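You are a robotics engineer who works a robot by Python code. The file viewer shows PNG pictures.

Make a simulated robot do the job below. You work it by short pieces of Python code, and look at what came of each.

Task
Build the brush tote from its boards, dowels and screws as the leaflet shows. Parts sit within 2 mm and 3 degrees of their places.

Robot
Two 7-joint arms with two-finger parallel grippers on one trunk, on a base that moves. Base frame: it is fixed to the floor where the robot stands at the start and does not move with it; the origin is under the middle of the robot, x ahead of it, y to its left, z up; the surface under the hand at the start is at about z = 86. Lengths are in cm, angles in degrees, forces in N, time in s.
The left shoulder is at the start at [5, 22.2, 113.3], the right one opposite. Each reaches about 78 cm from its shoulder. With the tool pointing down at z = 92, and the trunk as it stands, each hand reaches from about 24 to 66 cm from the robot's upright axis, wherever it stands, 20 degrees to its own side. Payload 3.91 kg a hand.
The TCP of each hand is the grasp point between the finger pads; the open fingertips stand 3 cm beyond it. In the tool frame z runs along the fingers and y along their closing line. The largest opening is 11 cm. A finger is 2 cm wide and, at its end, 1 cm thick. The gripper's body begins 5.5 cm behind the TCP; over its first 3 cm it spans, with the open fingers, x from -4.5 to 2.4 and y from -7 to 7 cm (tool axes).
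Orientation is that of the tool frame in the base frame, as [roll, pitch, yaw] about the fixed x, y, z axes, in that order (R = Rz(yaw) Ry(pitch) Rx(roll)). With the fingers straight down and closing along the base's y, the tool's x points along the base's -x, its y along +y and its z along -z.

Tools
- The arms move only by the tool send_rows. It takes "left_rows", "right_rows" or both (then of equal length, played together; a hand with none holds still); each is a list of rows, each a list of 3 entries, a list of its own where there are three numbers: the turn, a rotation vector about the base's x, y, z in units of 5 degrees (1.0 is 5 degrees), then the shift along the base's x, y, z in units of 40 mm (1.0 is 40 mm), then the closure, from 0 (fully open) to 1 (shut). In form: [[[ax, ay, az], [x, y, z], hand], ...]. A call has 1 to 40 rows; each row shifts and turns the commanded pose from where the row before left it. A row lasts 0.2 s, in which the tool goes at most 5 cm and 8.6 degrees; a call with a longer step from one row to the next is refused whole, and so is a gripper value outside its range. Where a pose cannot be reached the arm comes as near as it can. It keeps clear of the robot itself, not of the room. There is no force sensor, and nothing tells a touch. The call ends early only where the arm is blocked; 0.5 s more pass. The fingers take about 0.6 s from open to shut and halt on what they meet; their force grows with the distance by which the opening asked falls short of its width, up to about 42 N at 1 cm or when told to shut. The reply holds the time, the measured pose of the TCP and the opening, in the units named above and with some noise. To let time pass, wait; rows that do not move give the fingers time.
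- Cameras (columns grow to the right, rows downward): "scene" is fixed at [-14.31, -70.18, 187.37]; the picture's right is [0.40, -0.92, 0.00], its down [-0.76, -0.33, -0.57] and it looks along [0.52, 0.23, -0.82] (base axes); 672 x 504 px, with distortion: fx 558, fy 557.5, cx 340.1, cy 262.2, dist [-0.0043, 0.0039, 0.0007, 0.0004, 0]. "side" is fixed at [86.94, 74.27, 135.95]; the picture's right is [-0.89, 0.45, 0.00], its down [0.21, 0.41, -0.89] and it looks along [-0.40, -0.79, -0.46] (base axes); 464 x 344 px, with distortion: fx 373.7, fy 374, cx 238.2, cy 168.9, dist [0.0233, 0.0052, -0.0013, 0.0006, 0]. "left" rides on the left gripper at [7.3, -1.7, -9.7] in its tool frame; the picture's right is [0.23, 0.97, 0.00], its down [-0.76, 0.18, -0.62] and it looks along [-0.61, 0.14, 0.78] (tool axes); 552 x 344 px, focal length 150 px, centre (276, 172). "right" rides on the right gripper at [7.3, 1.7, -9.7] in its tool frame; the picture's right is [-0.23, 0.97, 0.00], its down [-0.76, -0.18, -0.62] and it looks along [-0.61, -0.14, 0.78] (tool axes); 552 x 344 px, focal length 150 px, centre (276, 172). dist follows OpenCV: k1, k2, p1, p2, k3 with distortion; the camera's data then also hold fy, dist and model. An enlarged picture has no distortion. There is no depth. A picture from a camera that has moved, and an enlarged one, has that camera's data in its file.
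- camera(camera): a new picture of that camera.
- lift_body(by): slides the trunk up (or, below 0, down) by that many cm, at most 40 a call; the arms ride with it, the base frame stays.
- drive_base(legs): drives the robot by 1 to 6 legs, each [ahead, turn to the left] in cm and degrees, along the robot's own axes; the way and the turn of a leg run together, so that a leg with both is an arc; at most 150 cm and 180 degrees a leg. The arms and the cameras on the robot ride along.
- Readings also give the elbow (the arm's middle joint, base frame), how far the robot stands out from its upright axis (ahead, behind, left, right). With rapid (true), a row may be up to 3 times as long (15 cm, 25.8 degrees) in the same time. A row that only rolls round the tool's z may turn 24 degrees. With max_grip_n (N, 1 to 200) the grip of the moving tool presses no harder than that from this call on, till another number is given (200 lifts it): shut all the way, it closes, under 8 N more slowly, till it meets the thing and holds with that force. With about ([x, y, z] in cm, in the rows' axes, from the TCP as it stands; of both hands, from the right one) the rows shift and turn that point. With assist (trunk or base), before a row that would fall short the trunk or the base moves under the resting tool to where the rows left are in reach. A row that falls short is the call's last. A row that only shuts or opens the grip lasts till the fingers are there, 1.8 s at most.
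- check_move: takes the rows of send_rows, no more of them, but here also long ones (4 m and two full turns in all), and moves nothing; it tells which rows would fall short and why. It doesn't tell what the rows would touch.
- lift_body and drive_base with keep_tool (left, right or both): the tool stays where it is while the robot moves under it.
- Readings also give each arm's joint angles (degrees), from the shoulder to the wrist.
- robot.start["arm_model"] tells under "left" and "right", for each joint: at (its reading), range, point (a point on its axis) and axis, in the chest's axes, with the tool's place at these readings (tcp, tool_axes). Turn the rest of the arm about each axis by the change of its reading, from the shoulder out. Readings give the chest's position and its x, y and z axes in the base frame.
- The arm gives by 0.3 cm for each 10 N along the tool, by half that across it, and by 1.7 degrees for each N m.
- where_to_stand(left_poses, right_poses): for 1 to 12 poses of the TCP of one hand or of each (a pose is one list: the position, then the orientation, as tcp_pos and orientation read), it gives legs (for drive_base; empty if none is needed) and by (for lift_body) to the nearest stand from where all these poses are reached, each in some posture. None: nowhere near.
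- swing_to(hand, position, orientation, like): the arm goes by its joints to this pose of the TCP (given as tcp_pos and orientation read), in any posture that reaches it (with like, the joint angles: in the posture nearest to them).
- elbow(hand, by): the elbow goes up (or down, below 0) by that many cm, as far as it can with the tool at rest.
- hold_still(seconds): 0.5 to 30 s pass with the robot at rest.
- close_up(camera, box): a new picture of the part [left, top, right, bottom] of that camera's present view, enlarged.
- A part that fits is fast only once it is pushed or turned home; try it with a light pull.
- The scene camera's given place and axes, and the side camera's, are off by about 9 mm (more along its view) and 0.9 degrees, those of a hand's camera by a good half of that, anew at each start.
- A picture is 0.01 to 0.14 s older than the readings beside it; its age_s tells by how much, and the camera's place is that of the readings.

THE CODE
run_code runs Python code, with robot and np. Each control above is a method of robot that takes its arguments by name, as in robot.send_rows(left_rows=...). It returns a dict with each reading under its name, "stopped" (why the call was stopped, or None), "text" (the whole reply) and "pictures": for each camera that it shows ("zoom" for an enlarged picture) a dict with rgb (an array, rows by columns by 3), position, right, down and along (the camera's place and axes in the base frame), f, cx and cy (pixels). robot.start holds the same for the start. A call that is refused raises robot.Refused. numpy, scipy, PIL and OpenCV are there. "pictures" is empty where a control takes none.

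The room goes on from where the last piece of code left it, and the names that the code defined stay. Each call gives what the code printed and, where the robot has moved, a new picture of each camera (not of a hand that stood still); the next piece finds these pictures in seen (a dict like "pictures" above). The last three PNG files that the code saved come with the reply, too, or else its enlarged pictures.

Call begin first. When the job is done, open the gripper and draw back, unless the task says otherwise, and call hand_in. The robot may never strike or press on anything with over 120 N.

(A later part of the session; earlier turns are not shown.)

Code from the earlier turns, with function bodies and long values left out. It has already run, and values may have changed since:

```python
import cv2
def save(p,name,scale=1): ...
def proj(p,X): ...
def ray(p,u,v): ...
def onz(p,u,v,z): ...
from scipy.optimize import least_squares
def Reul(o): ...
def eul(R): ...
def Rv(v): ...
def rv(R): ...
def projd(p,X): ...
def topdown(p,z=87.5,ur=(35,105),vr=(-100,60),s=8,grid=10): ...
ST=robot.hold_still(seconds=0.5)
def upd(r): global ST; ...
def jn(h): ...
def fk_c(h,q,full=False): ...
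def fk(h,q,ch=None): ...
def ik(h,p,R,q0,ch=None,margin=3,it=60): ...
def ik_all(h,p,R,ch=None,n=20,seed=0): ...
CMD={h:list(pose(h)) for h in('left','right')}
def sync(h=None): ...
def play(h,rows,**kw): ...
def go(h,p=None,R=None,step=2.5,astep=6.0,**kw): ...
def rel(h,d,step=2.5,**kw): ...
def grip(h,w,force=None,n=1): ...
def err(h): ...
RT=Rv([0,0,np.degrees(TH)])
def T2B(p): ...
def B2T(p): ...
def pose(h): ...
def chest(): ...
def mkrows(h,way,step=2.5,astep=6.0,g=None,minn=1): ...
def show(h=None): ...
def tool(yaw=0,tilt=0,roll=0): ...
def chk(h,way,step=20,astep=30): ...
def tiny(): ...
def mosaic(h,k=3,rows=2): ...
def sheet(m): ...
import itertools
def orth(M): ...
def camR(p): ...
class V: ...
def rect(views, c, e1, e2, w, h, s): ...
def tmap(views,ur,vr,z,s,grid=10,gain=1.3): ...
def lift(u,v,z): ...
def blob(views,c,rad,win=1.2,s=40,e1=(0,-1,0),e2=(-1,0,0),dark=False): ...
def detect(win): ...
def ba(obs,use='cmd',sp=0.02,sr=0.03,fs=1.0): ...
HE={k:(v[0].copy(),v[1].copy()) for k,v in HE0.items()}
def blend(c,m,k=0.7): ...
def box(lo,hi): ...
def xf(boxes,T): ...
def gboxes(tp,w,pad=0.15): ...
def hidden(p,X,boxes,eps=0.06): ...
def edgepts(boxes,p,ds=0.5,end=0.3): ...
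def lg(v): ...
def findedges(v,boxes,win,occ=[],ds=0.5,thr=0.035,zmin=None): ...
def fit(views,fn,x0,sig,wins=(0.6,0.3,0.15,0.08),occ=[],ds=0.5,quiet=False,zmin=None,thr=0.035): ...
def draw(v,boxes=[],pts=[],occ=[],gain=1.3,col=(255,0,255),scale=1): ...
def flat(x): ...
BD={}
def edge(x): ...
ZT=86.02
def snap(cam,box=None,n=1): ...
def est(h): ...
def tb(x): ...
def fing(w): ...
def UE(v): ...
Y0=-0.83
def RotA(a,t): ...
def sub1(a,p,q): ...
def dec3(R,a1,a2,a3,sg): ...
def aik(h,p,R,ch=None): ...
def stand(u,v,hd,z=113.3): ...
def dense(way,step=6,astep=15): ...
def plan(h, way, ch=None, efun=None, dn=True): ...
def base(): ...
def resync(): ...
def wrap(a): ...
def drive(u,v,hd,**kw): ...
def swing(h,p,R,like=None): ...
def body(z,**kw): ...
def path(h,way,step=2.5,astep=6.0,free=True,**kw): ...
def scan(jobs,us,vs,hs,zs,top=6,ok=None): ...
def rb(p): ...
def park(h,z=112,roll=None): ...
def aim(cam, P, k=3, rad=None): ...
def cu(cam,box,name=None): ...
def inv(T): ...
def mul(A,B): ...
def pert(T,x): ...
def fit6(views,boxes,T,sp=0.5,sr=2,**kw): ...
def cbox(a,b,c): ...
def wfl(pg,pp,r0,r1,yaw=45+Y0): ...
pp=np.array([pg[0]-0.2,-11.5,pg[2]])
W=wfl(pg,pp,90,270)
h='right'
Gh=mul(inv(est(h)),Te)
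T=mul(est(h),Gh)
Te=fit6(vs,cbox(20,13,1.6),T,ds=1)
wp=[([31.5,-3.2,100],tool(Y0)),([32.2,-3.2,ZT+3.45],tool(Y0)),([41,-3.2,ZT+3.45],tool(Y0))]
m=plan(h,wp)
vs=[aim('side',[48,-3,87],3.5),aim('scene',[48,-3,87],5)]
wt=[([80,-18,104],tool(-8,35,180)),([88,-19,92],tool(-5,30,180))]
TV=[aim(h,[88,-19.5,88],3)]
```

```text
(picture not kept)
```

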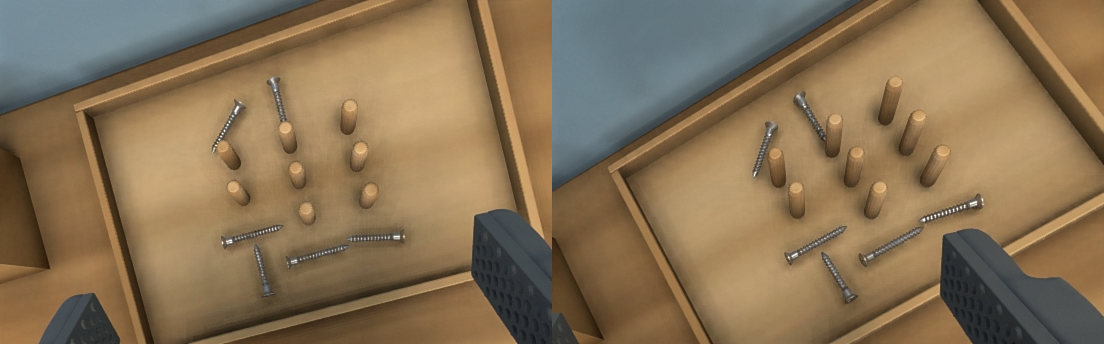

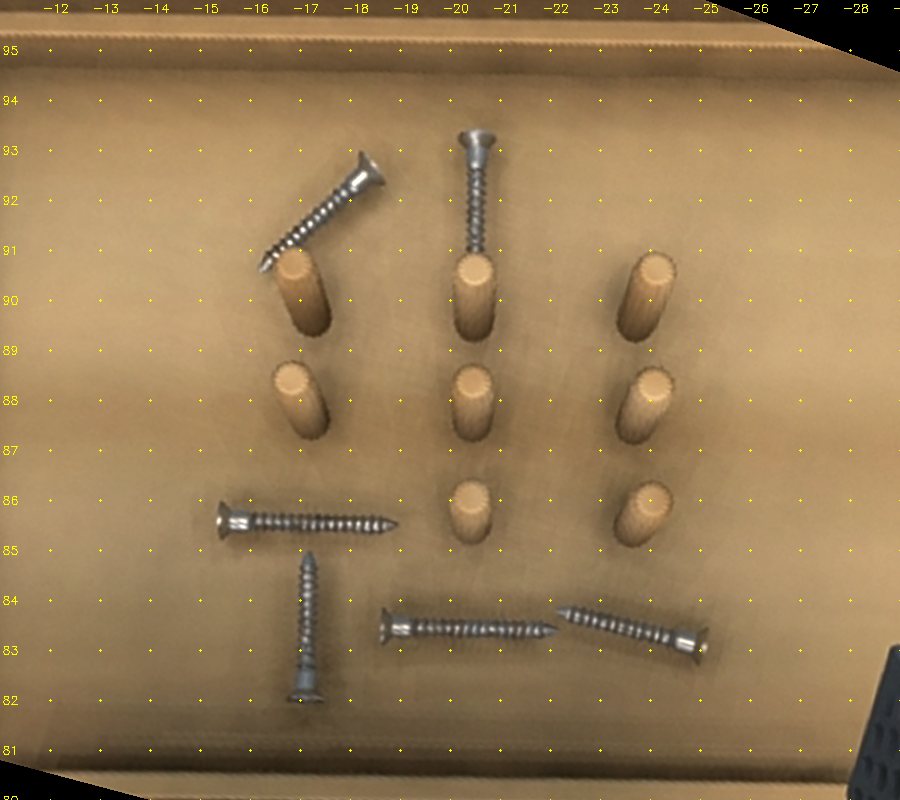

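```python
def xf(boxes,T): return [(T[0]+T[1]@b[0],b[1],T[1]@b[2])+tuple(b[3:]) for b in boxes]
_hidden=hidden
def hidden(p,X,boxes,eps=0.06):
    B=[]
    for b in boxes:
        if len(b)==3: B.append(b)
        elif b[3]=='c': B.append((b[0],b[1]*np.array([0.72,0.72,1])+np.array([.05,.05,0]),b[2]))
    return _hidden(p,X,B,eps)
_edgepts=edgepts
def edgepts(boxes,p,ds=0.5,end=0.3):
    X=[];D=[];I=[]
    for bi,b in enumerate(boxes):
        if len(b)==3:
            try: x,d,i=_edgepts([b],p,ds,end)
            except ValueError: continue
            i[:,0]=bi
        else:
            c,h,R,k=b;o=(p-c)@R
            if k=='c':
                a0=np.arctan2(o[1],o[0]);da=np.arccos(min(1,h[0]/np.hypot(o[0],o[1])));t=np.linspace(-1,1,max(4,int(2*h[2]/0.12)))*0.95
                Y=np.vstack([np.c_[np.full(len(t),np.cos(a)),np.full(len(t),np.sin(a)),t] for a in(a0+da,a0-da)]);d=np.tile(R[:,2],(len(Y),1))
            else:
                a=np.linspace(0,2*np.pi,20,endpoint=False)
                if o[2]<0:
                    if k=='h': continue
                    a=np.arctan2(o[1],o[0])+np.linspace(-1.3,1.3,9)
                Y=np.c_[np.cos(a),np.sin(a),0*a];d=np.c_[-np.sin(a),np.cos(a),0*a]@R.T
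            x=c+(Y*h)@R.T;i=np.c_[np.full(len(Y),bi),Y]
        X.append(x);D.append(d);I.append(i)
    if not X: return np.zeros((0,3)),np.zeros((0,3)),np.zeros((0,4))
    return np.vstack(X),np.vstack(D),np.vstack(I)
def cyl(z0,z1,r): return (np.array([0,0,(z0+z1)/2]),np.array([r,r,abs(z1-z0)/2]),np.eye(3),'c')
def ring(c,r,R=np.eye(3),k='h'): return (np.array(c,float),np.array([r,r,1.]),R,k)
FL=np.diag([1.,-1,-1])
def dowel(L=3.0,r=0.4,rt=0.29): return [cyl(0.12,L-0.12,r),ring([0,0,L],rt,k='e'),ring([0,0,0],rt,FL,'e')]
def tri(vp):
    A=np.zeros((3,3));b=np.zeros(3)
    for v,(a,c) in vp:
        p,d=v.ray(a,c);M=np.eye(3)-np.outer(d,d);A+=M;b+=M@p
    P=np.linalg.solve(A,b);return P,[round(float(np.linalg.norm(np.cross(P-v.ray(*q)[0],v.ray(*q)[1]))),2) for v,q in vp]
print(tri([(TV[0],(348,106)),(TV[1],(895-552,83))]),tri([(TV[0],(233,186)),(TV[1],(796-552,187))]),tri([(TV[0],(370,189)),(TV[1],(943-552,150))]))
D0=[(85.45,-20.4),(85.45,-23.65),(87.55,-17.2),(87.55,-20.45),(87.5,-23.65),(89.65,-17.25),(89.6,-20.5),(89.6,-23.7)]
def dset(x): return [b for k in range(8) for b in xf(dowel(x[17],x[18],x[19]),(np.array([x[2*k],x[2*k+1],x[16]]),np.eye(3)))]
xd=fit(TV,dset,np.r_[np.ravel(D0),86.5,3.0,0.4,0.29],[0.3]*16+[0.3,0.3,0.02,0.05],wins=(0.25,0.15,0.1,0.06),thr=0.02)
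save(np.hstack([draw(v,dset(xd),scale=2)[100:620,300:900] for v in TV[:2]]),'a.png');save(draw(TV[2],dset(xd)),'b.png')
```

```text
(array([ 89.256, -23.567,  89.978]), [0.05, 0.05]) (array([ 87.426, -17.315,  89.887]), [0.02, 0.02]) (array([ 85.286, -23.548,  90.006]), [0.03, 0.03])
 fit [ 85.395 -20.483  85.401 -23.778  87.497 -17.343  87.483 -20.59   87.443 -23.806  89.552 -17.373  89.475 -20.61   89.49  -23.838  86.623   2.973
   0.401   0.274] n 1367 med 0.017 sd [0.01 0.01 0.01 0.01 0.01 0.01 0.01 0.01 0.01 0.01 0.01 0.01 0.01 0.01 0.01 0.01 0.01 0.01 0.   0.01]
at 252 s; pictures: a.png, b.png
```

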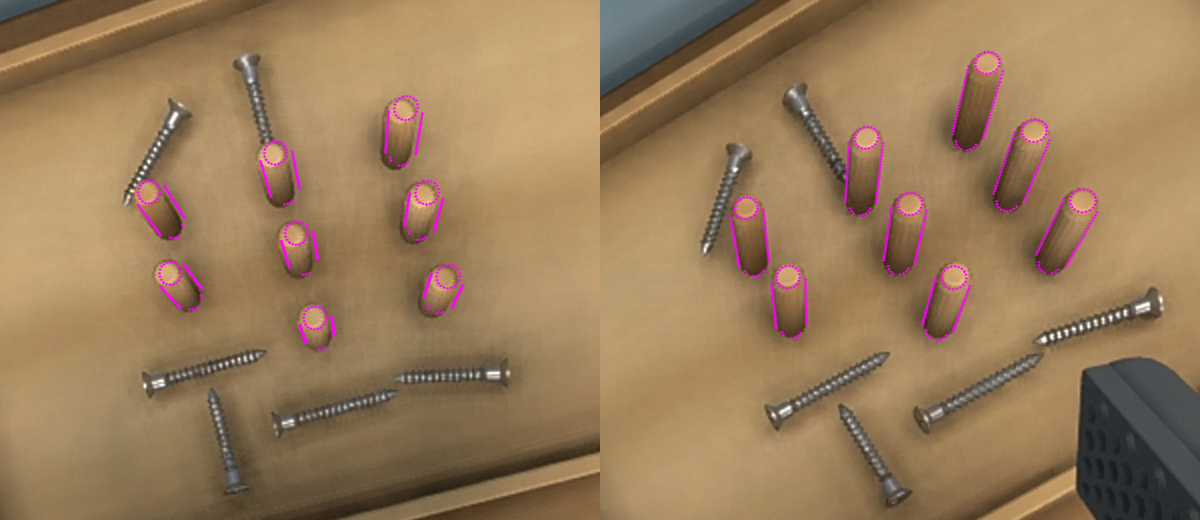

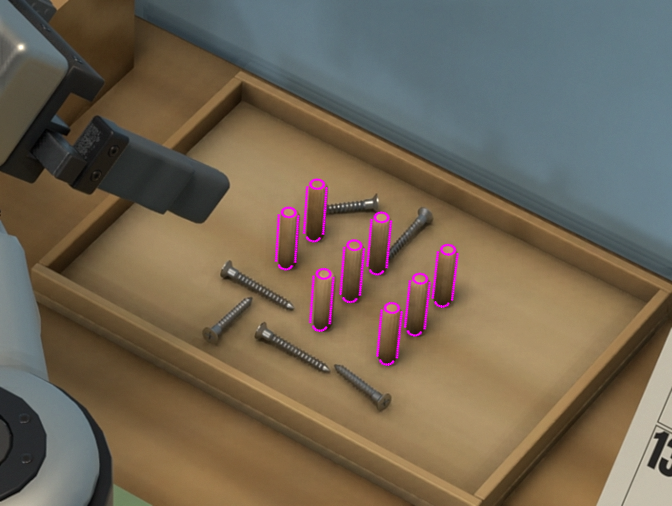

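```python
ZF=86.62;DW={k:np.array([xd[2*k],xd[2*k+1],ZF]) for k in range(8)}
I3=np.eye(3)
def tipgo(h,P,R,**kw): return go(h,np.array(P,float)-3*R[:,2],R,**kw)
def settle(t=0.5): upd(robot.hold_still(seconds=t))
def hover_dowel(k,yaw=Y0,tilt=20,hg=1.8):
    h='right';R=tool(yaw,tilt,180)
    grip(h,2.2)
    tipgo(h,DW[k]+[-3,0,9],R);tipgo(h,DW[k]+[0,0,hg+2.4],R,step=1.5)
    v=aim(h,DW[k]+[0,0,2],4)
    fn=lambda x:[b for j in DW for b in xf(dowel(rt=0.275),(DW[j]+x,I3))]
    x=fit([v],fn,[0,0,0],[0.3,0.3,0.03],wins=(0.25,0.15,0.08),thr=0.02)
    x2=fit([v],lambda x:xf(dowel(rt=0.275),(DW[k]+x,I3)),x,[0.05,0.05,0.01],wins=(0.1,0.06),thr=0.02)
    return R,x2,draw(v,fn(x))
R,x,im=hover_dowel(1);show('right');save(im,'a.png',1.5)
```

```text
fit [-0.034  0.123 -0.005] n 317 med 0.011 sd [0.   0.01 0.03]
 fit [-0.054  0.14  -0.005] n 50 med 0.007 sd [0.02 0.01 0.01]
right [ 84.3  -23.8   93.67] err [-0.06 -0.03  0.03] [-0.  -0.2  0. ] w 2.24 q [ 91  96 -95  63 -95  67  19]
at 256 s; pictures: scene, right, side, t.png, a.png
```

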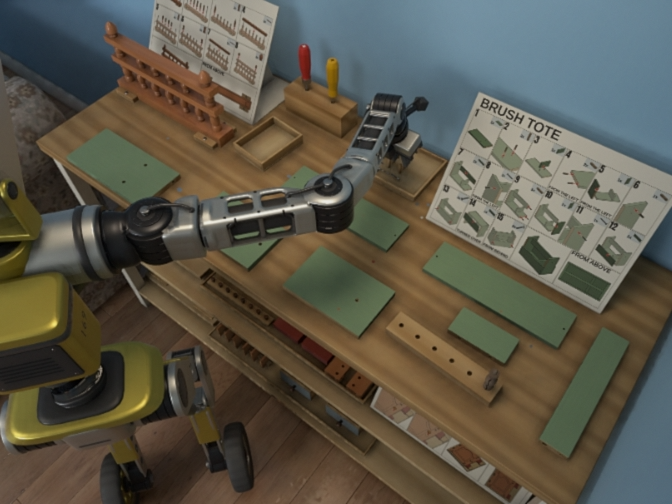

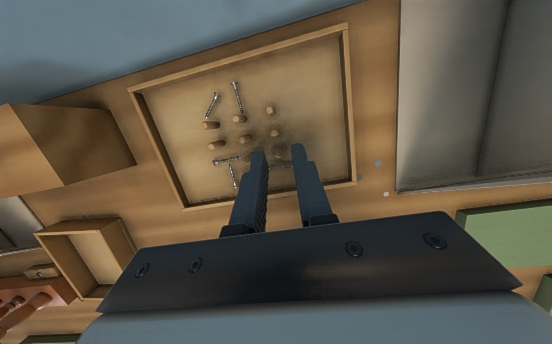

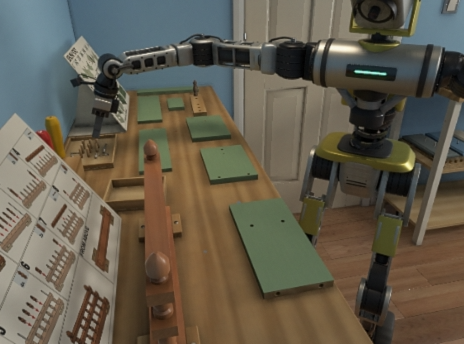

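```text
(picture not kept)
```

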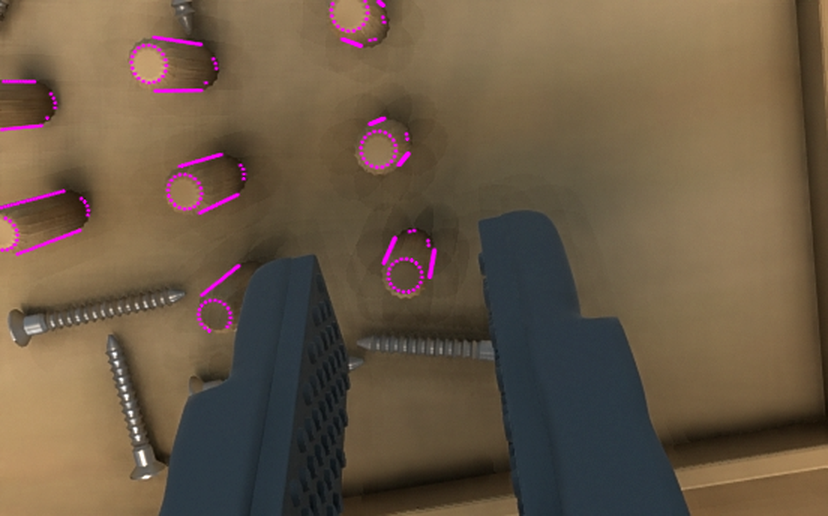

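```python
def take_dowel(k,R,x,hg=1.8):
    h='right'
    e=est(h)[0]-CMD[h][0]
    tipgo(h,DW[k]+x*[1,1,0]-e*[1,1,0]+[0,0,hg],R,step=1.0,free=False)
    v=aim(h,DW[k]+[0,0,2],4)
    fn=lambda x:[b for j in DW for b in xf(dowel(rt=0.275),(DW[j]+x,I3))]
    x=fit([v],fn,x,[0.15,0.15,0.03],wins=(0.15,0.08),thr=0.02,quiet=True)
    G=mul(inv(est(h)),(DW[k]+x,I3));print('dowel top in tool',G[0]+3*G[1][:,2])
    w=grip(h,0);print('w',w)
    rel(h,[0,0,4],step=1,free=False);rel(h,[-2,0,4])
    del DW[k]
    G[0][1]=0;G=(G[0],Rv([-np.degrees(np.arcsin(-G[1][1,2]/abs(G[1][2,2])))*0,0,0])@G[1])
    return G
Gd=take_dowel(1,R,x)
def held(h,G,model,k=6,sig=(0.1,0.03,0.05,0.3,1.5,0.01),wins=(0.15,0.08,0.05),extra=[]):
    v=aim(h,mul(est(h),G)[0],k);T=v.tp
    x=fit([v]+extra,lambda x:xf(model,mul(T,pert(G,x))),np.zeros(6),sig,wins=wins,thr=0.02)
    G=pert(G,x);return G,draw(v,xf(model,mul(T,G)),gain=1.8)
G2,im=held('right',Gd,dowel(rt=0.275));save(im,'a.png',1.5);print(Gd,G2)
```

```text
dowel top in tool [0.407 0.044 1.817]
w 0.63
 fit [-0.022  0.001 -0.003 -0.023 -0.192 -0.   ] n 28 med 0.003 sd [0.05 0.02 0.05 0.28 0.94 0.01]
(array([-0.626,  0.   ,  4.634]), array([[ 0.939, -0.013,  0.344],
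       [-0.014, -1.   , -0.   ],
       [ 0.344, -0.005, -0.939]])) (array([-0.648,  0.001,  4.631]), array([[ 0.938, -0.013,  0.347],
       [-0.014, -1.   , -0.   ],
       [ 0.347, -0.005, -0.938]]))
at 260 s; pictures: scene, right, side, t.png, a.png
```

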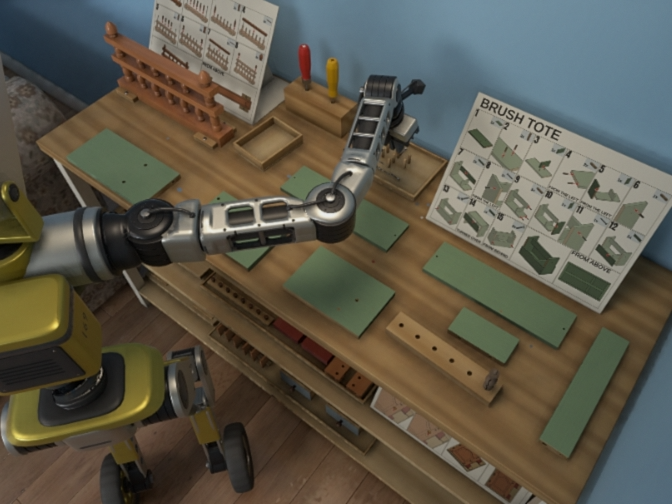

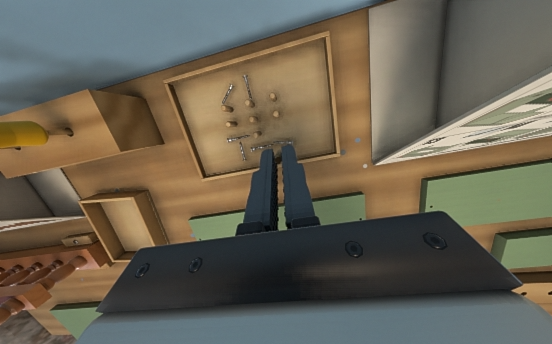

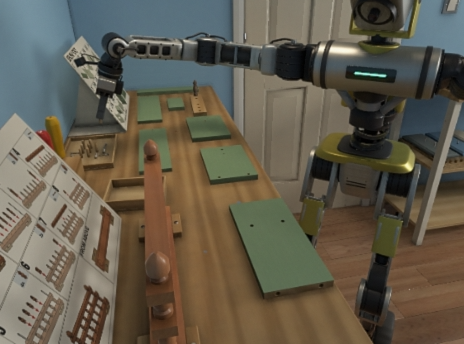

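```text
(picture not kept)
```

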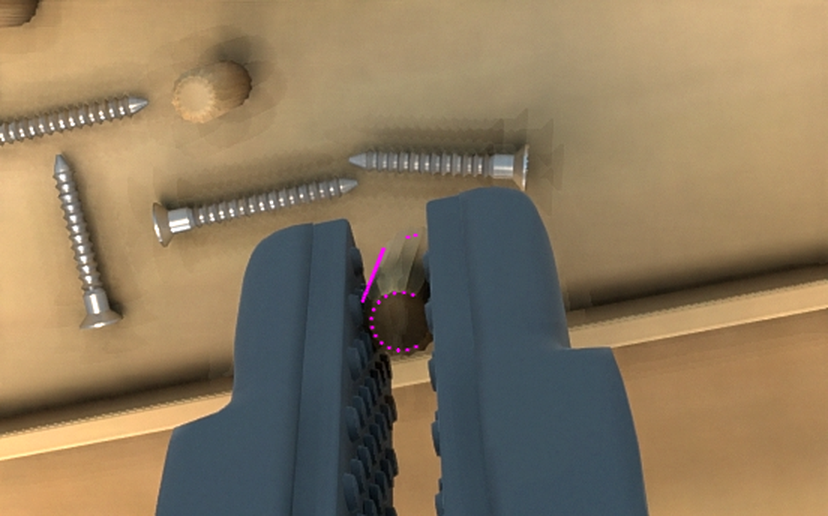

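```python
def bpts(b,ds=1.5):
    c,h,R=b[:3];g=[np.linspace(-a,a,max(2,int(2*a/ds)+2)) for a in h];P=np.array(np.meshgrid(*g)).reshape(3,-1).T
    P=P[(np.abs(np.abs(P)-h)<1e-6).any(1)];return c+P@R.T
def sdf(P,b):
    q=np.abs((P-b[0])@b[2])-(b[1] if len(b)==3 or b[3]=='c' else 0*b[1]);return np.linalg.norm(np.maximum(q,0),axis=1)+np.minimum(q.max(1),0)
def hboxes(h,w,fingers=True):
    s=-1 if h=='left' else 1
    B=[box([-4.5,-7,-8.5],[2.5,7,-5.5]),box([-4.6,-6.5,-12.5],[3.8,6.5,-8.5]),box([-4.3,-4.3,-23],[4.3,4.3,-12.5]),box([5.8,s*1.9-2.5,-13.8],[11,s*1.9+2.5,-8.4]),box([3,-1.5,-16],[9,3,-11]) if s>0 else box([3,-3,-16],[9,1.5,-11])]
    if fingers:
        for k in(1,-1): B+=[box([-1,k*w/2,0.5],[1,k*(w/2+1),3]),box([-1,k*w/2,-5.5],[1.6,k*(w/2+1.6),0.5])]
    return B
RY=Rv([0,0,Y0])
def wb(lo,hi): return xf([box(lo,hi)],(np.zeros(3),RY))[0]
WORLD=dict(table=wb([38.79,-89,ZT-3.2],[96,59,ZT]),under=wb([40,-88,0],[96,58,ZT-3]),wall=wb([96,-150,0],[120,150,250]),rwall=wb([-100,-130,0],[120,-91,250]),rack=wb([65.5,18.5,ZT],[74,59,ZT+22]),cleat=wb([63,19,ZT],[76,28,ZT+2]),
 leaf2=wb([77,17,ZT],[96,60,ZT+30]),leaf=wb([76.5,-78,ZT],[96,-35.5,ZT+6]),leafb=wb([79,-78,ZT],[96,-35.5,ZT+14]),leafc=wb([83,-78,ZT],[96,-35.5,ZT+30]),block=wb([87,-4,ZT],[95,15,ZT+7.5]),sbox=wb([66.3,4,ZT],[81,15,ZT+4]),bar=wb([46,-69,ZT],[53,-44.5,ZT+2.1]),spindle=wb([47.5,-68.5,ZT],[50.7,-65.3,ZT+10]),
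 yel=wb([89,-1,ZT],[93,3,ZT+21]),red=wb([89,8,ZT],[93,12,ZT+21]),sofa=box([-40,54,0],[45,140,84]),tray=wb([80,-31.5,ZT],[95.5,-8.5,ZT+2.2]))
PART={k:flat(v) for k,v in BD.items()}
def clear(h,way,w=None,load=[],skip=(),fingers=True,other=True,arm=True,lim=1.5,pr=True):
    w=ST[h+'_grip_width'] if w is None else w;o='left' if h=='right' else 'right'
    P0=np.vstack([bpts(b) for b in hboxes(h,w,fingers)+[b for b in load if len(b)==3 or b[3]=='c']])
    obst={k:[v] for k,v in WORLD.items()};obst.update(PART)
    if other:
        T=pose(o);Wr=T[0]-19*T[1][:,2];El=RT.T@np.array(ST[o+'_elbow']);d=Wr-El;n=np.linalg.norm(d);z=d/n;x=np.cross(z,[0.1,0.2,1]);x/=np.linalg.norm(x)
        obst['other']=xf(hboxes(o,ST[o+'_grip_width']),T)+[((Wr+El)/2,np.array([4.5,4.5,n/2+4]),np.c_[x,np.cross(z,x),z])]
    res={}
    for p,R in (dense(way,2,8) if len(way)>1 else way):
        P=np.array(p)+P0@R.T
        for k,B in obst.items():
            if k in skip: continue
            for b in B:
                if len(b)>3 and b[3]!='c': continue
                if sdf(np.array([p],float),b)[0]>45: continue
                res[k]=min(res.get(k,99),sdf(P,b).min())
    bad={k:round(float(v),1) for k,v in res.items() if v<lim}
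    if bad and pr: print('near',h,bad)
    return min(res.values()) if res else 99
def lookpose(h,P,az,el,dist,roll,off=12):
    # camera sees P from azimuth az (direction from P to the camera), elevation el; roll 0 = camera under the fingers
    C=np.array(P,float)+dist*np.array([np.cos(np.radians(el))*np.cos(np.radians(az)),np.cos(np.radians(el))*np.sin(np.radians(az)),np.sin(np.radians(el))])
    R=tool(az+180,90-el,roll)@Rv([0,off,0]);return C-R@HE[h][0],R
def looks(h,P,azs,els,dists=(22,),rolls=range(0,360,45),top=4,w=11):
    out=[]
    for az,el,d,ro in itertools.product(azs,els,dists,rolls):
        T=lookpose(h,P,az,el,d,ro);m=plan(h,[T])
        if m[0]<10: continue
        c=clear(h,[T],w,pr=False)
        if c<2: continue
        out.append((min(m[0],30)+min(c,5)*3-np.abs(m[1]-jn(h)).max()/30,(az,el,d,ro),m[0],round(c,1),m[1],T))
    out.sort(key=lambda x:-x[0])
    for o in out[:top]: print(o[1:5])
    return out
def flatF(x,L): return np.array([x[0],x[1],ZT])+Rv([0,0,x[2]])@np.array([0,L/2,0]),Rv([0,0,x[2]])@np.array([[0,1,0],[-1,0,0],[0,0,1.]])
F=flatF(BD['base'],28)
MB=[box([0,-6.5,0],[28,6.5,1.6])]
def P_(T,p): return T[0]+T[1]@np.array(p,float)
Hn=P_(F,[18.9,-3.7,1.6]);print(Hn)
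h='right';Ri=tool(45,20,180)
path(h,[([70,-15,104],tool(10,20,180)),([50,15,102],Ri),(Hn+[-2,-1,9],Ri)]);show(h)
vh=[aim(h,P_(F,[18.9,0,1.6]),2.5),aim('side',Hn,3)]
fn=lambda x:xf(MB+[ring([x[3],x[4],1.6],x[5]),ring([x[3],-x[4],1.6],x[5])],pert(F,[x[0],x[1],0,0,0,x[2]]))
x=fit(vh[:1],fn,[0,0,0,18.9,3.7,0.42],[.3,.3,1,.5,.5,.05],wins=(0.4,0.25,0.12,0.06))
save(draw(vh[0],fn(x)),'a.png',1.5)
o=looks('left',Hn+[0,0,1],[120,135,150],[20,30])
```

```text
[42.811 28.549 87.62 ]
right [40.76 27.43 96.7 ] err [-0.05 -0.12  0.08] [ 0.1 -0.1 -0.3] w 0.63 q [  90   32  -87  116 -108   93   89]
 fit [ 0.022  0.019 -0.007 18.822  3.488  0.396] n 93 med 0.004 sd [0.03 0.01 0.08 0.02 0.02 0.01]
((150, 30, 22, 225), 49.1, np.float64(4.4), array([  38.,   35.,  -46.,   95.,  -73.,   57., -104.]))
((135, 30, 22, 225), 44.2, np.float64(4.3), array([  61.,   31.,  -70.,   72.,  -46.,   67., -127.]))
((120, 20, 22, 45), 51.1, np.float64(4.2), array([ 82.,  36., -92.,  88., -38.,  50.,  57.]))
((150, 20, 22, 225), 49.5, np.float64(3.1), array([  33.,   34.,  -46.,   89.,  -60.,   54., -121.]))
at 266 s; pictures: scene, right, side, t.png, a.png
```

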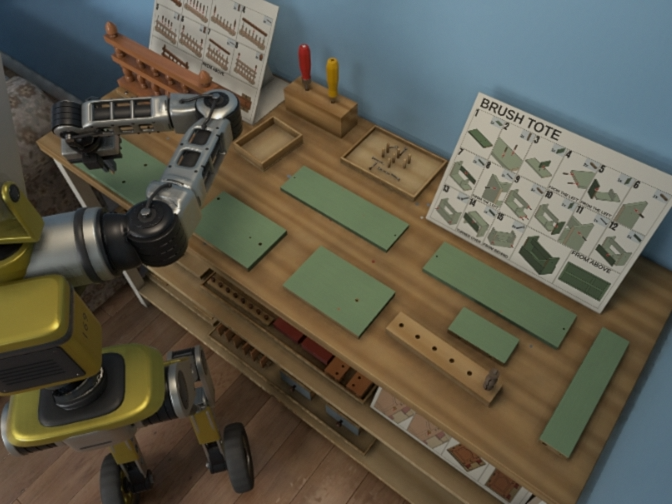

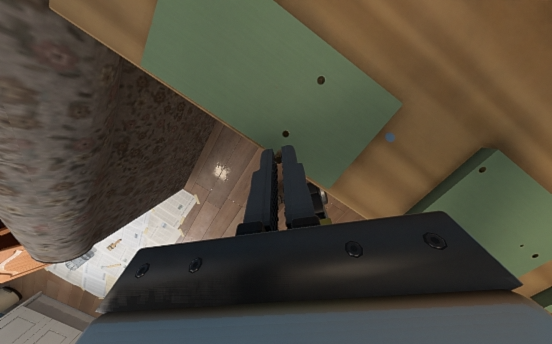

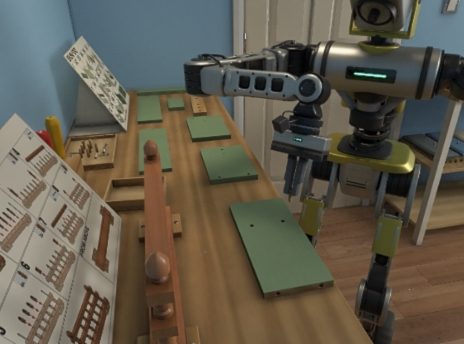

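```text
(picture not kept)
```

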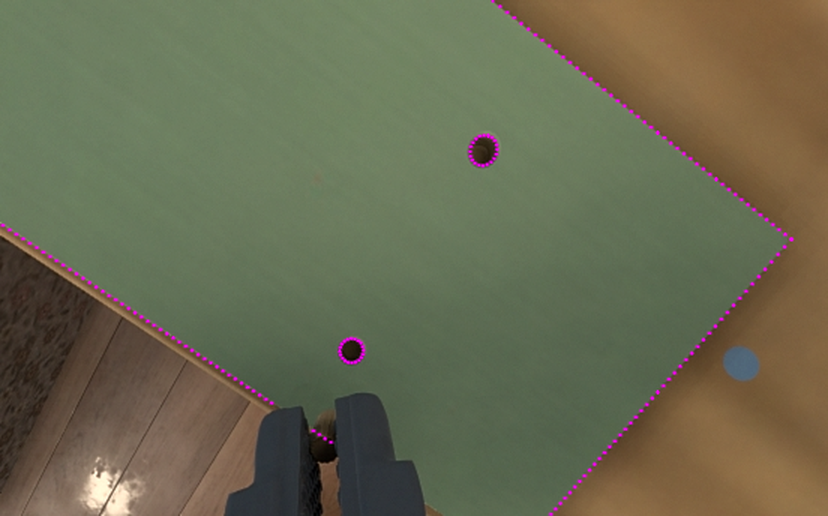

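```python
HB=[np.array([18.82,-3.5,1.6]),np.array([18.82,3.5,1.6])]
F=pert(F,[x[0],x[1],0,0,0,x[2]])
def golook(h,o,up=12):
    T=o[5];p=T[0]+[0,0,up]-4*T[1][:,2]
    m=plan(h,[(p,T[1]),T]);swing(h,p,T[1],like=m[1]);go(h,*T)
grip('left',11);golook('left',o[1]);show('left')
def objgo(h,G,P,R=None,**kw):
    # put the origin of the held thing at P
    R=CMD[h][1] if R is None else R;return go(h,np.array(P,float)-R@G[0],R,**kw)
Gd=G2;Hn=P_(F,HB[0])
objgo('right',Gd,Hn+[0,0,2.5]);objgo('right',Gd,Hn+[0,0,0.5],step=1);show('right')
vl=aim('left',Hn+[0,0,1],6);vr=aim('right',Hn,5)
def both(Gd,H): return xf(dowel(rt=0.275),mul(est('right'),Gd))+[ring(H,0.4)]
save(np.hstack([draw(v,both(Gd,Hn),gain=1.6) for v in(vl,vr)]),'a.png')
```

```text
left [35.71 38.54 90.41] err [-0.13  0.06  0.03] [-0.1 -0.1  0. ] w 10.99 q [  72   32  -91   71  -27   61 -138]
right [42.3  27.84 92.73] err [-0.05 -0.11  0.04] [ 0.1 -0.  -0.3] w 0.63 q [  85   33  -90  114 -115   88   88]
at 274 s; pictures: scene, right, left, side, t.png, a.png
```

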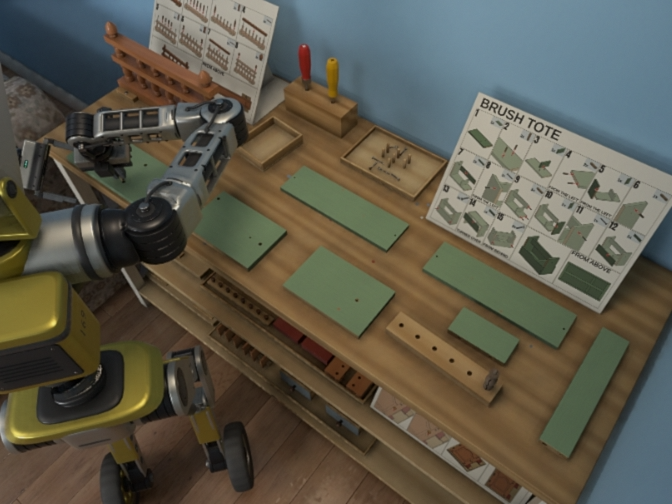

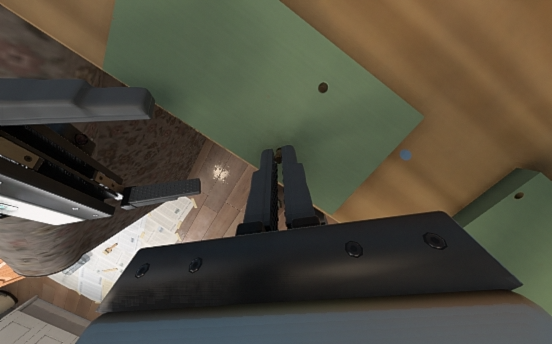

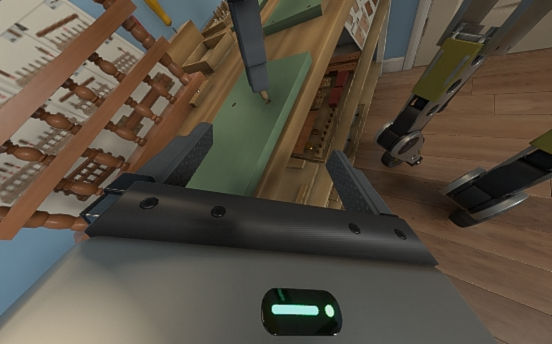

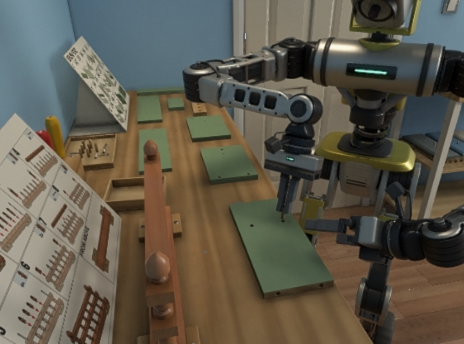

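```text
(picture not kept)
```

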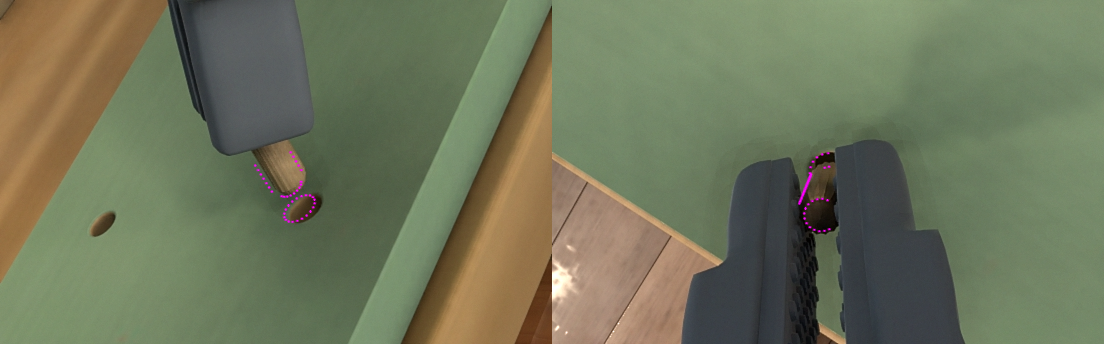

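```python
def fitv(views,fn,x0,sig,wins=(0.3,0.15,0.08,0.05),ds=0.5,thr=0.025,occ=[]):
    x0=np.array(x0,float);x=x0.copy();sig=np.array(sig,float)
    for win in wins:
        E=[]
        for k,v in enumerate(views):
            e=findedges(v,fn(x,k),win,occ,ds,thr)
            if e is not None and len(e['q']): e['k']=k;E.append(e)
        def res(x,raw=False):
            out=[]
            for e in E:
                B=fn(x,e['k']);C=np.array([b[0] for b in B]);Hh=np.array([b[1] for b in B]);RR=np.array([b[2] for b in B])
                bi=e['I'][:,0].astype(int);X=C[bi]+np.einsum('nij,nj->ni',RR[bi],Hh[bi]*e['I'][:,1:])
                out.append(((e['v'].proj(X)-e['q'])*e['n']).sum(1)*e['z']/e['v'].f)
            r=np.concatenate(out)
            if raw: return r
            c=max(win/4,0.02);r=np.sign(r)*np.sqrt(np.log1p((r/c)**2))*c/0.04
            return np.r_[r,(x-x0)/sig]
        s=least_squares(res,x,x_scale=sig,max_nfev=15);x=s.x
    r=res(x,True);return x,len(r),float(np.median(np.abs(r)))
def dT(c,x): R=Rv(x[3:6]);return (c+np.array(x[:3])-R@c,R)
def joint(h,G,model,static,views,gs=(0.08,0.02,0.08,0.3,1.0,0.01),ps=(0.1,0.2),wins=(0.3,0.15,0.08,0.05),ds=0.5,show_=True,gain=1.6):
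    # true pose of the thing held by h, relative to the static model
    T=est(h);oth=[k for k,v in enumerate(views) if v.cam!=h]
    def Tw(x): return mul(pert(T,x[:6]),pert(G,x[6:12]))
    def fn(x,k):
        v=views[k];B=xf(model,Tw(x))+static
        if v.cam==h: return xf(B,mul(T,inv(pert(T,x[:6]))))
        j=12+6*oth.index(k);return xf(B,dT(v.tp[0] if v.tp is not None else mul(T,G)[0],x[j:j+6]))
    sig=[ps[0]]*3+[ps[1]]*3+list(gs)
    for k in oth: sig+=([ps[0]]*3+[ps[1]]*3 if views[k].tp is not None else [ps[0]]*3+[0.05]*3)
    x,n,med=fitv(views,fn,np.zeros(len(sig)),sig,wins,ds)
    print(' joint n',n,'med %.3f'%med,'hand',np.round(x[:6],2),'grasp',np.round(x[6:12],2))
    ims=[draw(v,fn(x,k),gain=gain) for k,v in enumerate(views)]
    return Tw(x),pert(G,x[6:12]),ims
def row(ims,H=344): return np.hstack([cv2.resize(i,(int(i.shape[1]*H/i.shape[0]),H),interpolation=cv2.INTER_AREA) if i.shape[0]!=H else i for i in ims])
SB=MB+[ring(p,0.4) for p in HB];DM=dowel(rt=0.275)
def check_dowel(H,static,views=None):
    global Gd
    vs=views or [aim('left',H+[0,0,1],5),aim('right',H+[0,0,0],3),aim('right',H+[0,0,2],6)]
    Tw,Gd,ims=joint('right',Gd,DM,static,vs)
    print(' tip-hole',np.round(Tw[0]-H,3),'lean',np.round(np.degrees(Tw[1][:2,2]),1));return Tw,ims
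Tw,ims=check_dowel(Hn,xf(SB,F));save(row(ims[:2]),'a.png')
```

```text
joint n 188 med 0.006 hand [-0.04  0.03  0.05  0.01  0.   -0.03] grasp [-0.01 -0.01 -0.03 -0.   -0.21 -0.  ]
 tip-hole [-0.081 -0.055  0.606] lean [0.4 0.3]
at 274 s; pictures: t.png, a.png
```

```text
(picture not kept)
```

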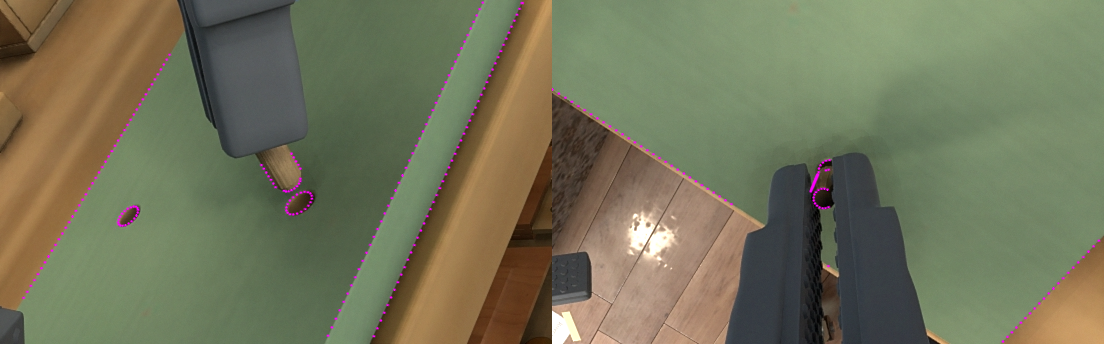

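```python
h='right'
d=Hn+[0,0,0.2]-Tw[0];rel(h,d,free=False)
Tw,ims=check_dowel(Hn,xf(SB,F))
d=Hn-Tw[0]
if np.hypot(*d[:2])<0.06:
    rel(h,[d[0],d[1],d[2]-0.4],step=0.2,free=False);show(h)
    Tw,ims=check_dowel(Hn,xf(SB,F))
save(row(ims[:2]),'a.png')
```

```text
joint n 151 med 0.005 hand [ 0.    0.07 -0.03  0.05 -0.   -0.02] grasp [ 0.02 -0.   -0.01  0.02 -0.06  0.  ]
 tip-hole [ 0.016 -0.016  0.133] lean [0.5 0.3]
right [42.39 27.94 91.82] err [-0.02 -0.09  0.07] [ 0.3 -0.  -0.3] w 0.63 q [  84   33  -91  114 -117   87   88]
 joint n 166 med 0.006 hand [-0.1  -0.05  0.01 -0.01  0.03 -0.01] grasp [ 0.   -0.   -0.    0.02  0.07  0.  ]
 tip-hole [-0.054 -0.027 -0.331] lean [0.4 0.2]
at 276 s; pictures: scene, right, side, t.png, a.png
```

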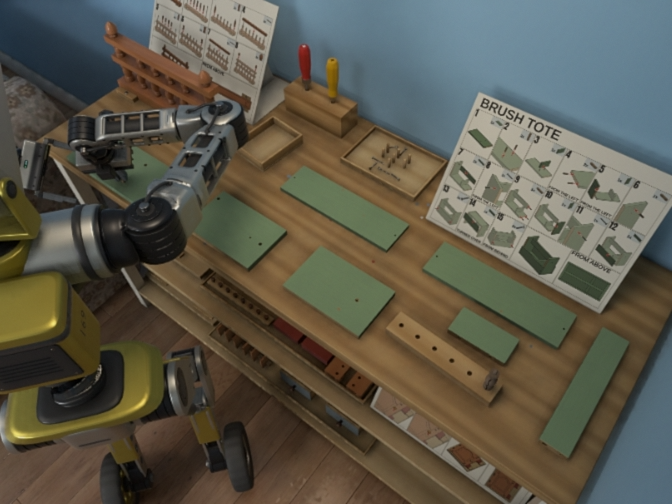

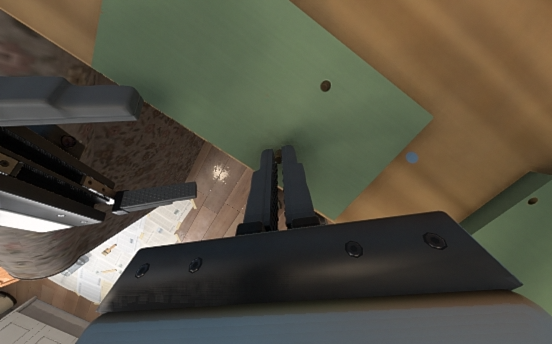

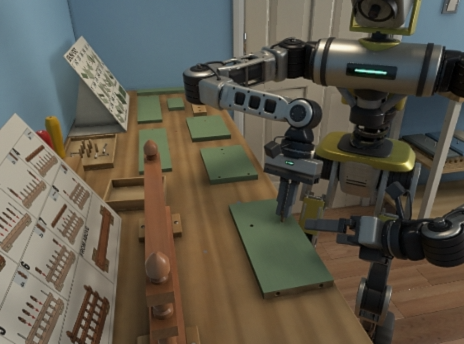

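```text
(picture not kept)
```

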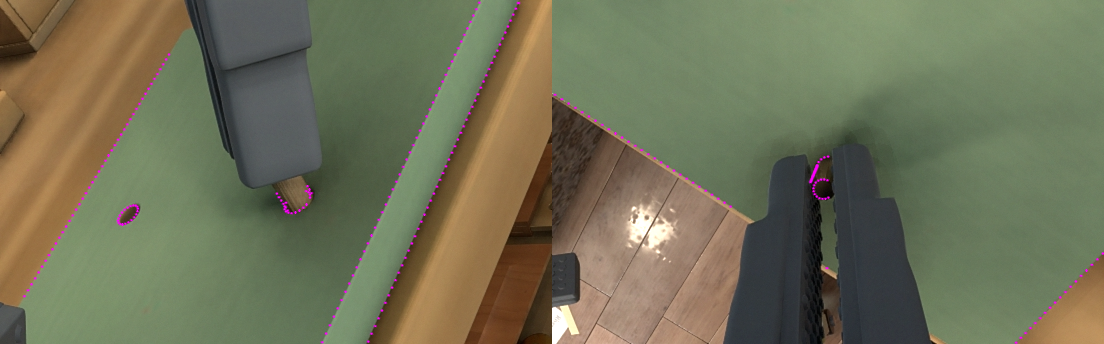

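```python
dep=0.4
for i in range(5):
    rel(h,[0,0,-0.3],step=0.3,free=False,tol=1.5);dep+=0.3;e=err(h)
    print(round(dep,2),np.round(e[0],2),np.round(e[1],1),ST['right_grip_width'])
    if e[0][2]>0.5: break
Tw,ims=check_dowel(Hn,xf(SB,F));save(row(ims[:2]),'a.png')
```

```text
0.7 [-0.1  -0.18  0.27] [ 0.3 -0.1 -0.3] 0.63
1.0 [-0.03 -0.21  0.38] [ 0.3 -0.2 -0.3] 0.63
1.3 [-0.07 -0.18  0.69] [ 0.4 -0.3 -0.3] 0.63
 joint n 141 med 0.005 hand [-0.08  0.    0.06 -0.01  0.02  0.  ] grasp [ 0.    0.   -0.    0.02 -0.02  0.  ]
 tip-hole [-0.058 -0.031 -0.736] lean [0.2 0.1]
at 277 s; pictures: scene, right, side, t.png, a.png
```

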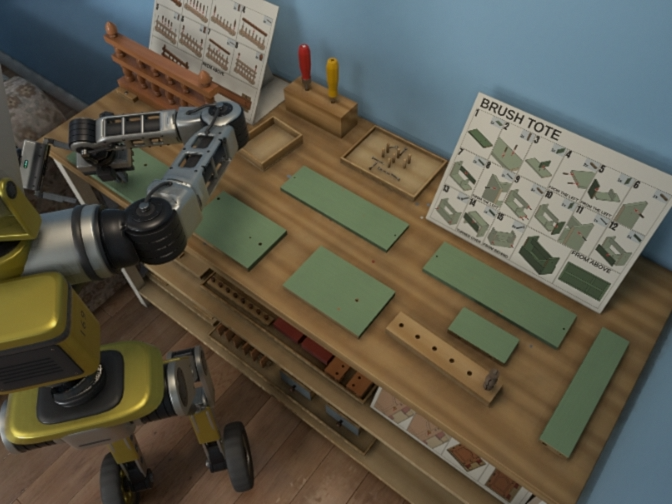

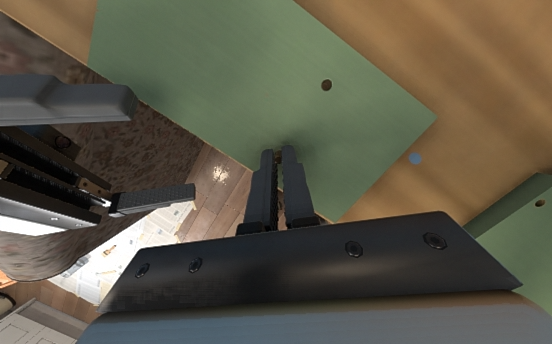

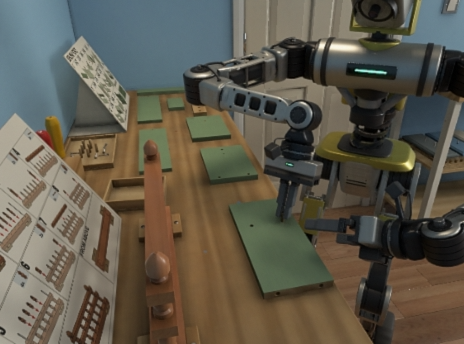

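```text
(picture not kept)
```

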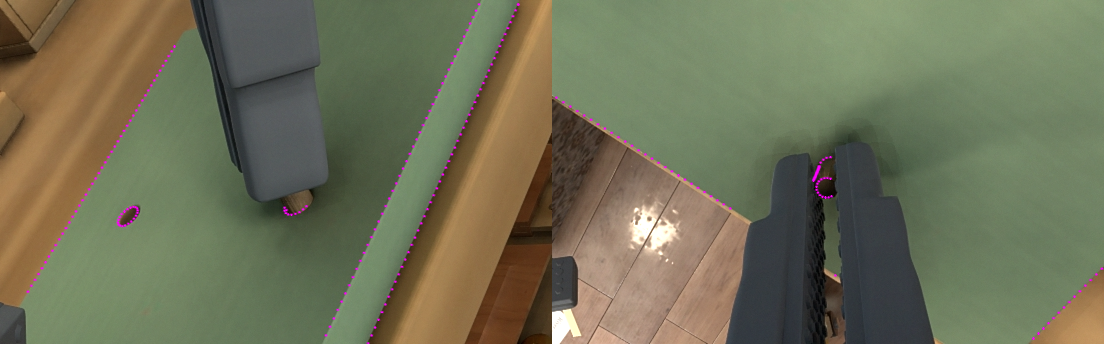

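```python
for i in range(5):
    rel(h,[0,0,-0.25],step=0.3,free=False,tol=2.0);dep+=0.25;e=err(h)
    print(round(dep,2),np.round(e[0],2),np.round(e[1],1),ST['right_grip_width'],'in',round(dep-e[0][2],2))
    if e[0][2]>1.2: break
Tw,ims=check_dowel(Hn,xf(SB,F));save(row(ims[:2]),'a.png')
```

```text
1.55 [-0.11 -0.29  0.75] [ 0.5 -0.4 -0.4] 0.63 in 0.8
1.8 [-0.05 -0.09  0.88] [ 0.6 -0.6 -0.4] 0.63 in 0.92
2.05 [-0.09 -0.19  1.06] [ 0.7 -0.6 -0.4] 0.63 in 0.99
2.3 [-0.13 -0.13  1.07] [ 0.9 -0.6 -0.3] 0.64 in 1.23
2.55 [-0.03 -0.29  1.1 ] [ 0.8 -0.7 -0.4] 0.63 in 1.45
 joint n 99 med 0.006 hand [-0.14  0.02  0.03  0.04  0.03  0.09] grasp [ 0.01 -0.02 -0.04 -0.18  0.01 -0.  ]
 tip-hole [-0.08  -0.054 -1.678] lean [-0.2 -0.1]
at 279 s; pictures: scene, right, side, t.png, a.png
```

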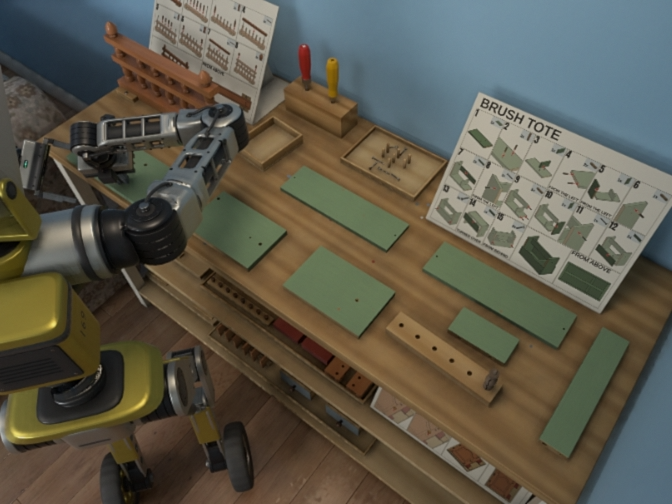

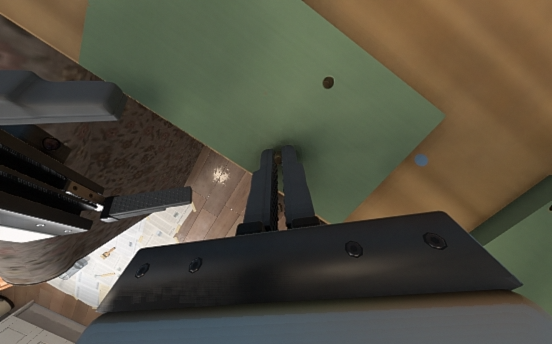

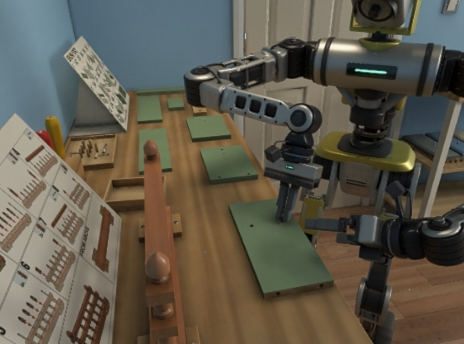

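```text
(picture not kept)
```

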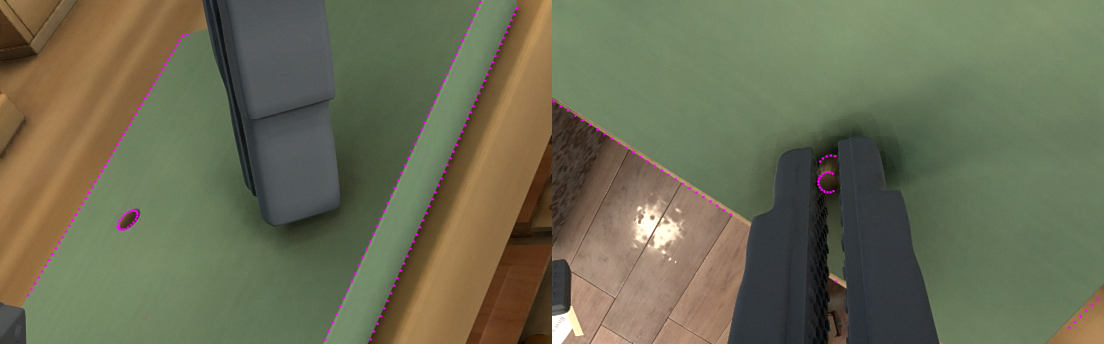

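```python
rel(h,[0,0,0.95],step=0.5,free=False,tol=2);grip(h,2.2);rel(h,[0,0,4],step=1.5)
def stickout(H,static,views,x0=1.9,R=I3):
    # height of a dowel's free end above the mouth H
    def fn(x,k):
        v=views[k];T=(H+np.r_[x[1:3],0],Rv([x[3],x[4],0])@R)
        B=xf([cyl(0.05,x[0]-0.12,0.4),ring([0,0,x[0]],0.275,k='e')],T)+static
        return xf(B,dT(v.tp[0] if v.tp is not None else H,x[5+6*k:11+6*k]))
    sig=[0.5,0.02,0.02,2,2]
    for v in views: sig+=[0.1]*3+[0.2 if v.tp is not None else 0.05]*3
    x,n,med=fitv(views,fn,np.r_[x0,np.zeros(len(sig)-1)],sig,wins=(0.4,0.2,0.1,0.05))
    print(' stands out %.2f'%x[0],'lean',np.round(x[3:5],1),'n',n,'med %.3f'%med);return x[0],[draw(v,fn(x,k),gain=1.6) for k,v in enumerate(views)]
s,ims=stickout(Hn,xf(SB,F),[aim('left',Hn+[0,0,1],5),aim('right',Hn,4)]);save(row(ims),'a.png')
```

```text
stands out 2.01 lean [ 0.3 -1.2] n 167 med 0.005
at 282 s; pictures: scene, right, side, t.png, a.png
```

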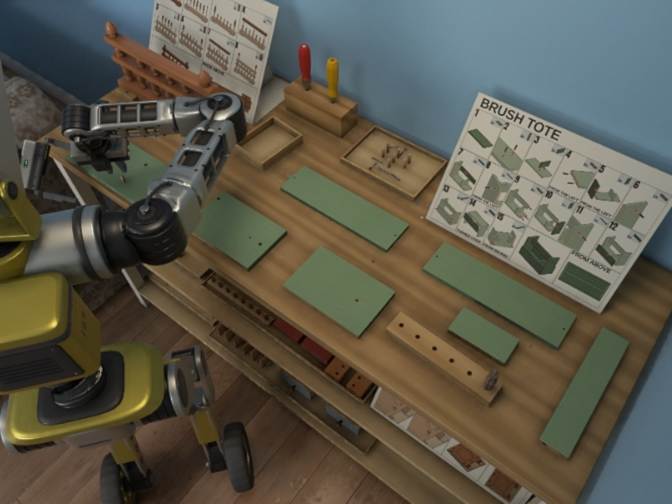

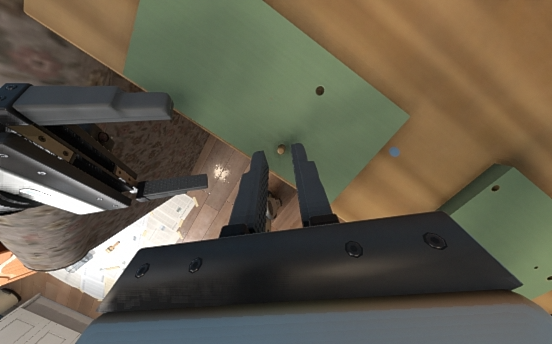

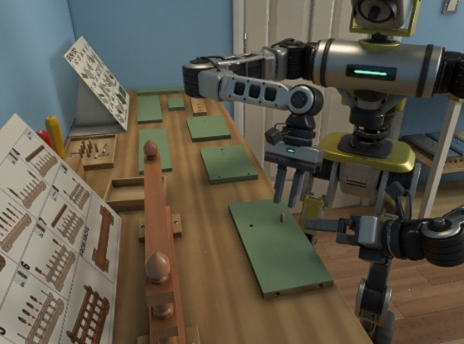

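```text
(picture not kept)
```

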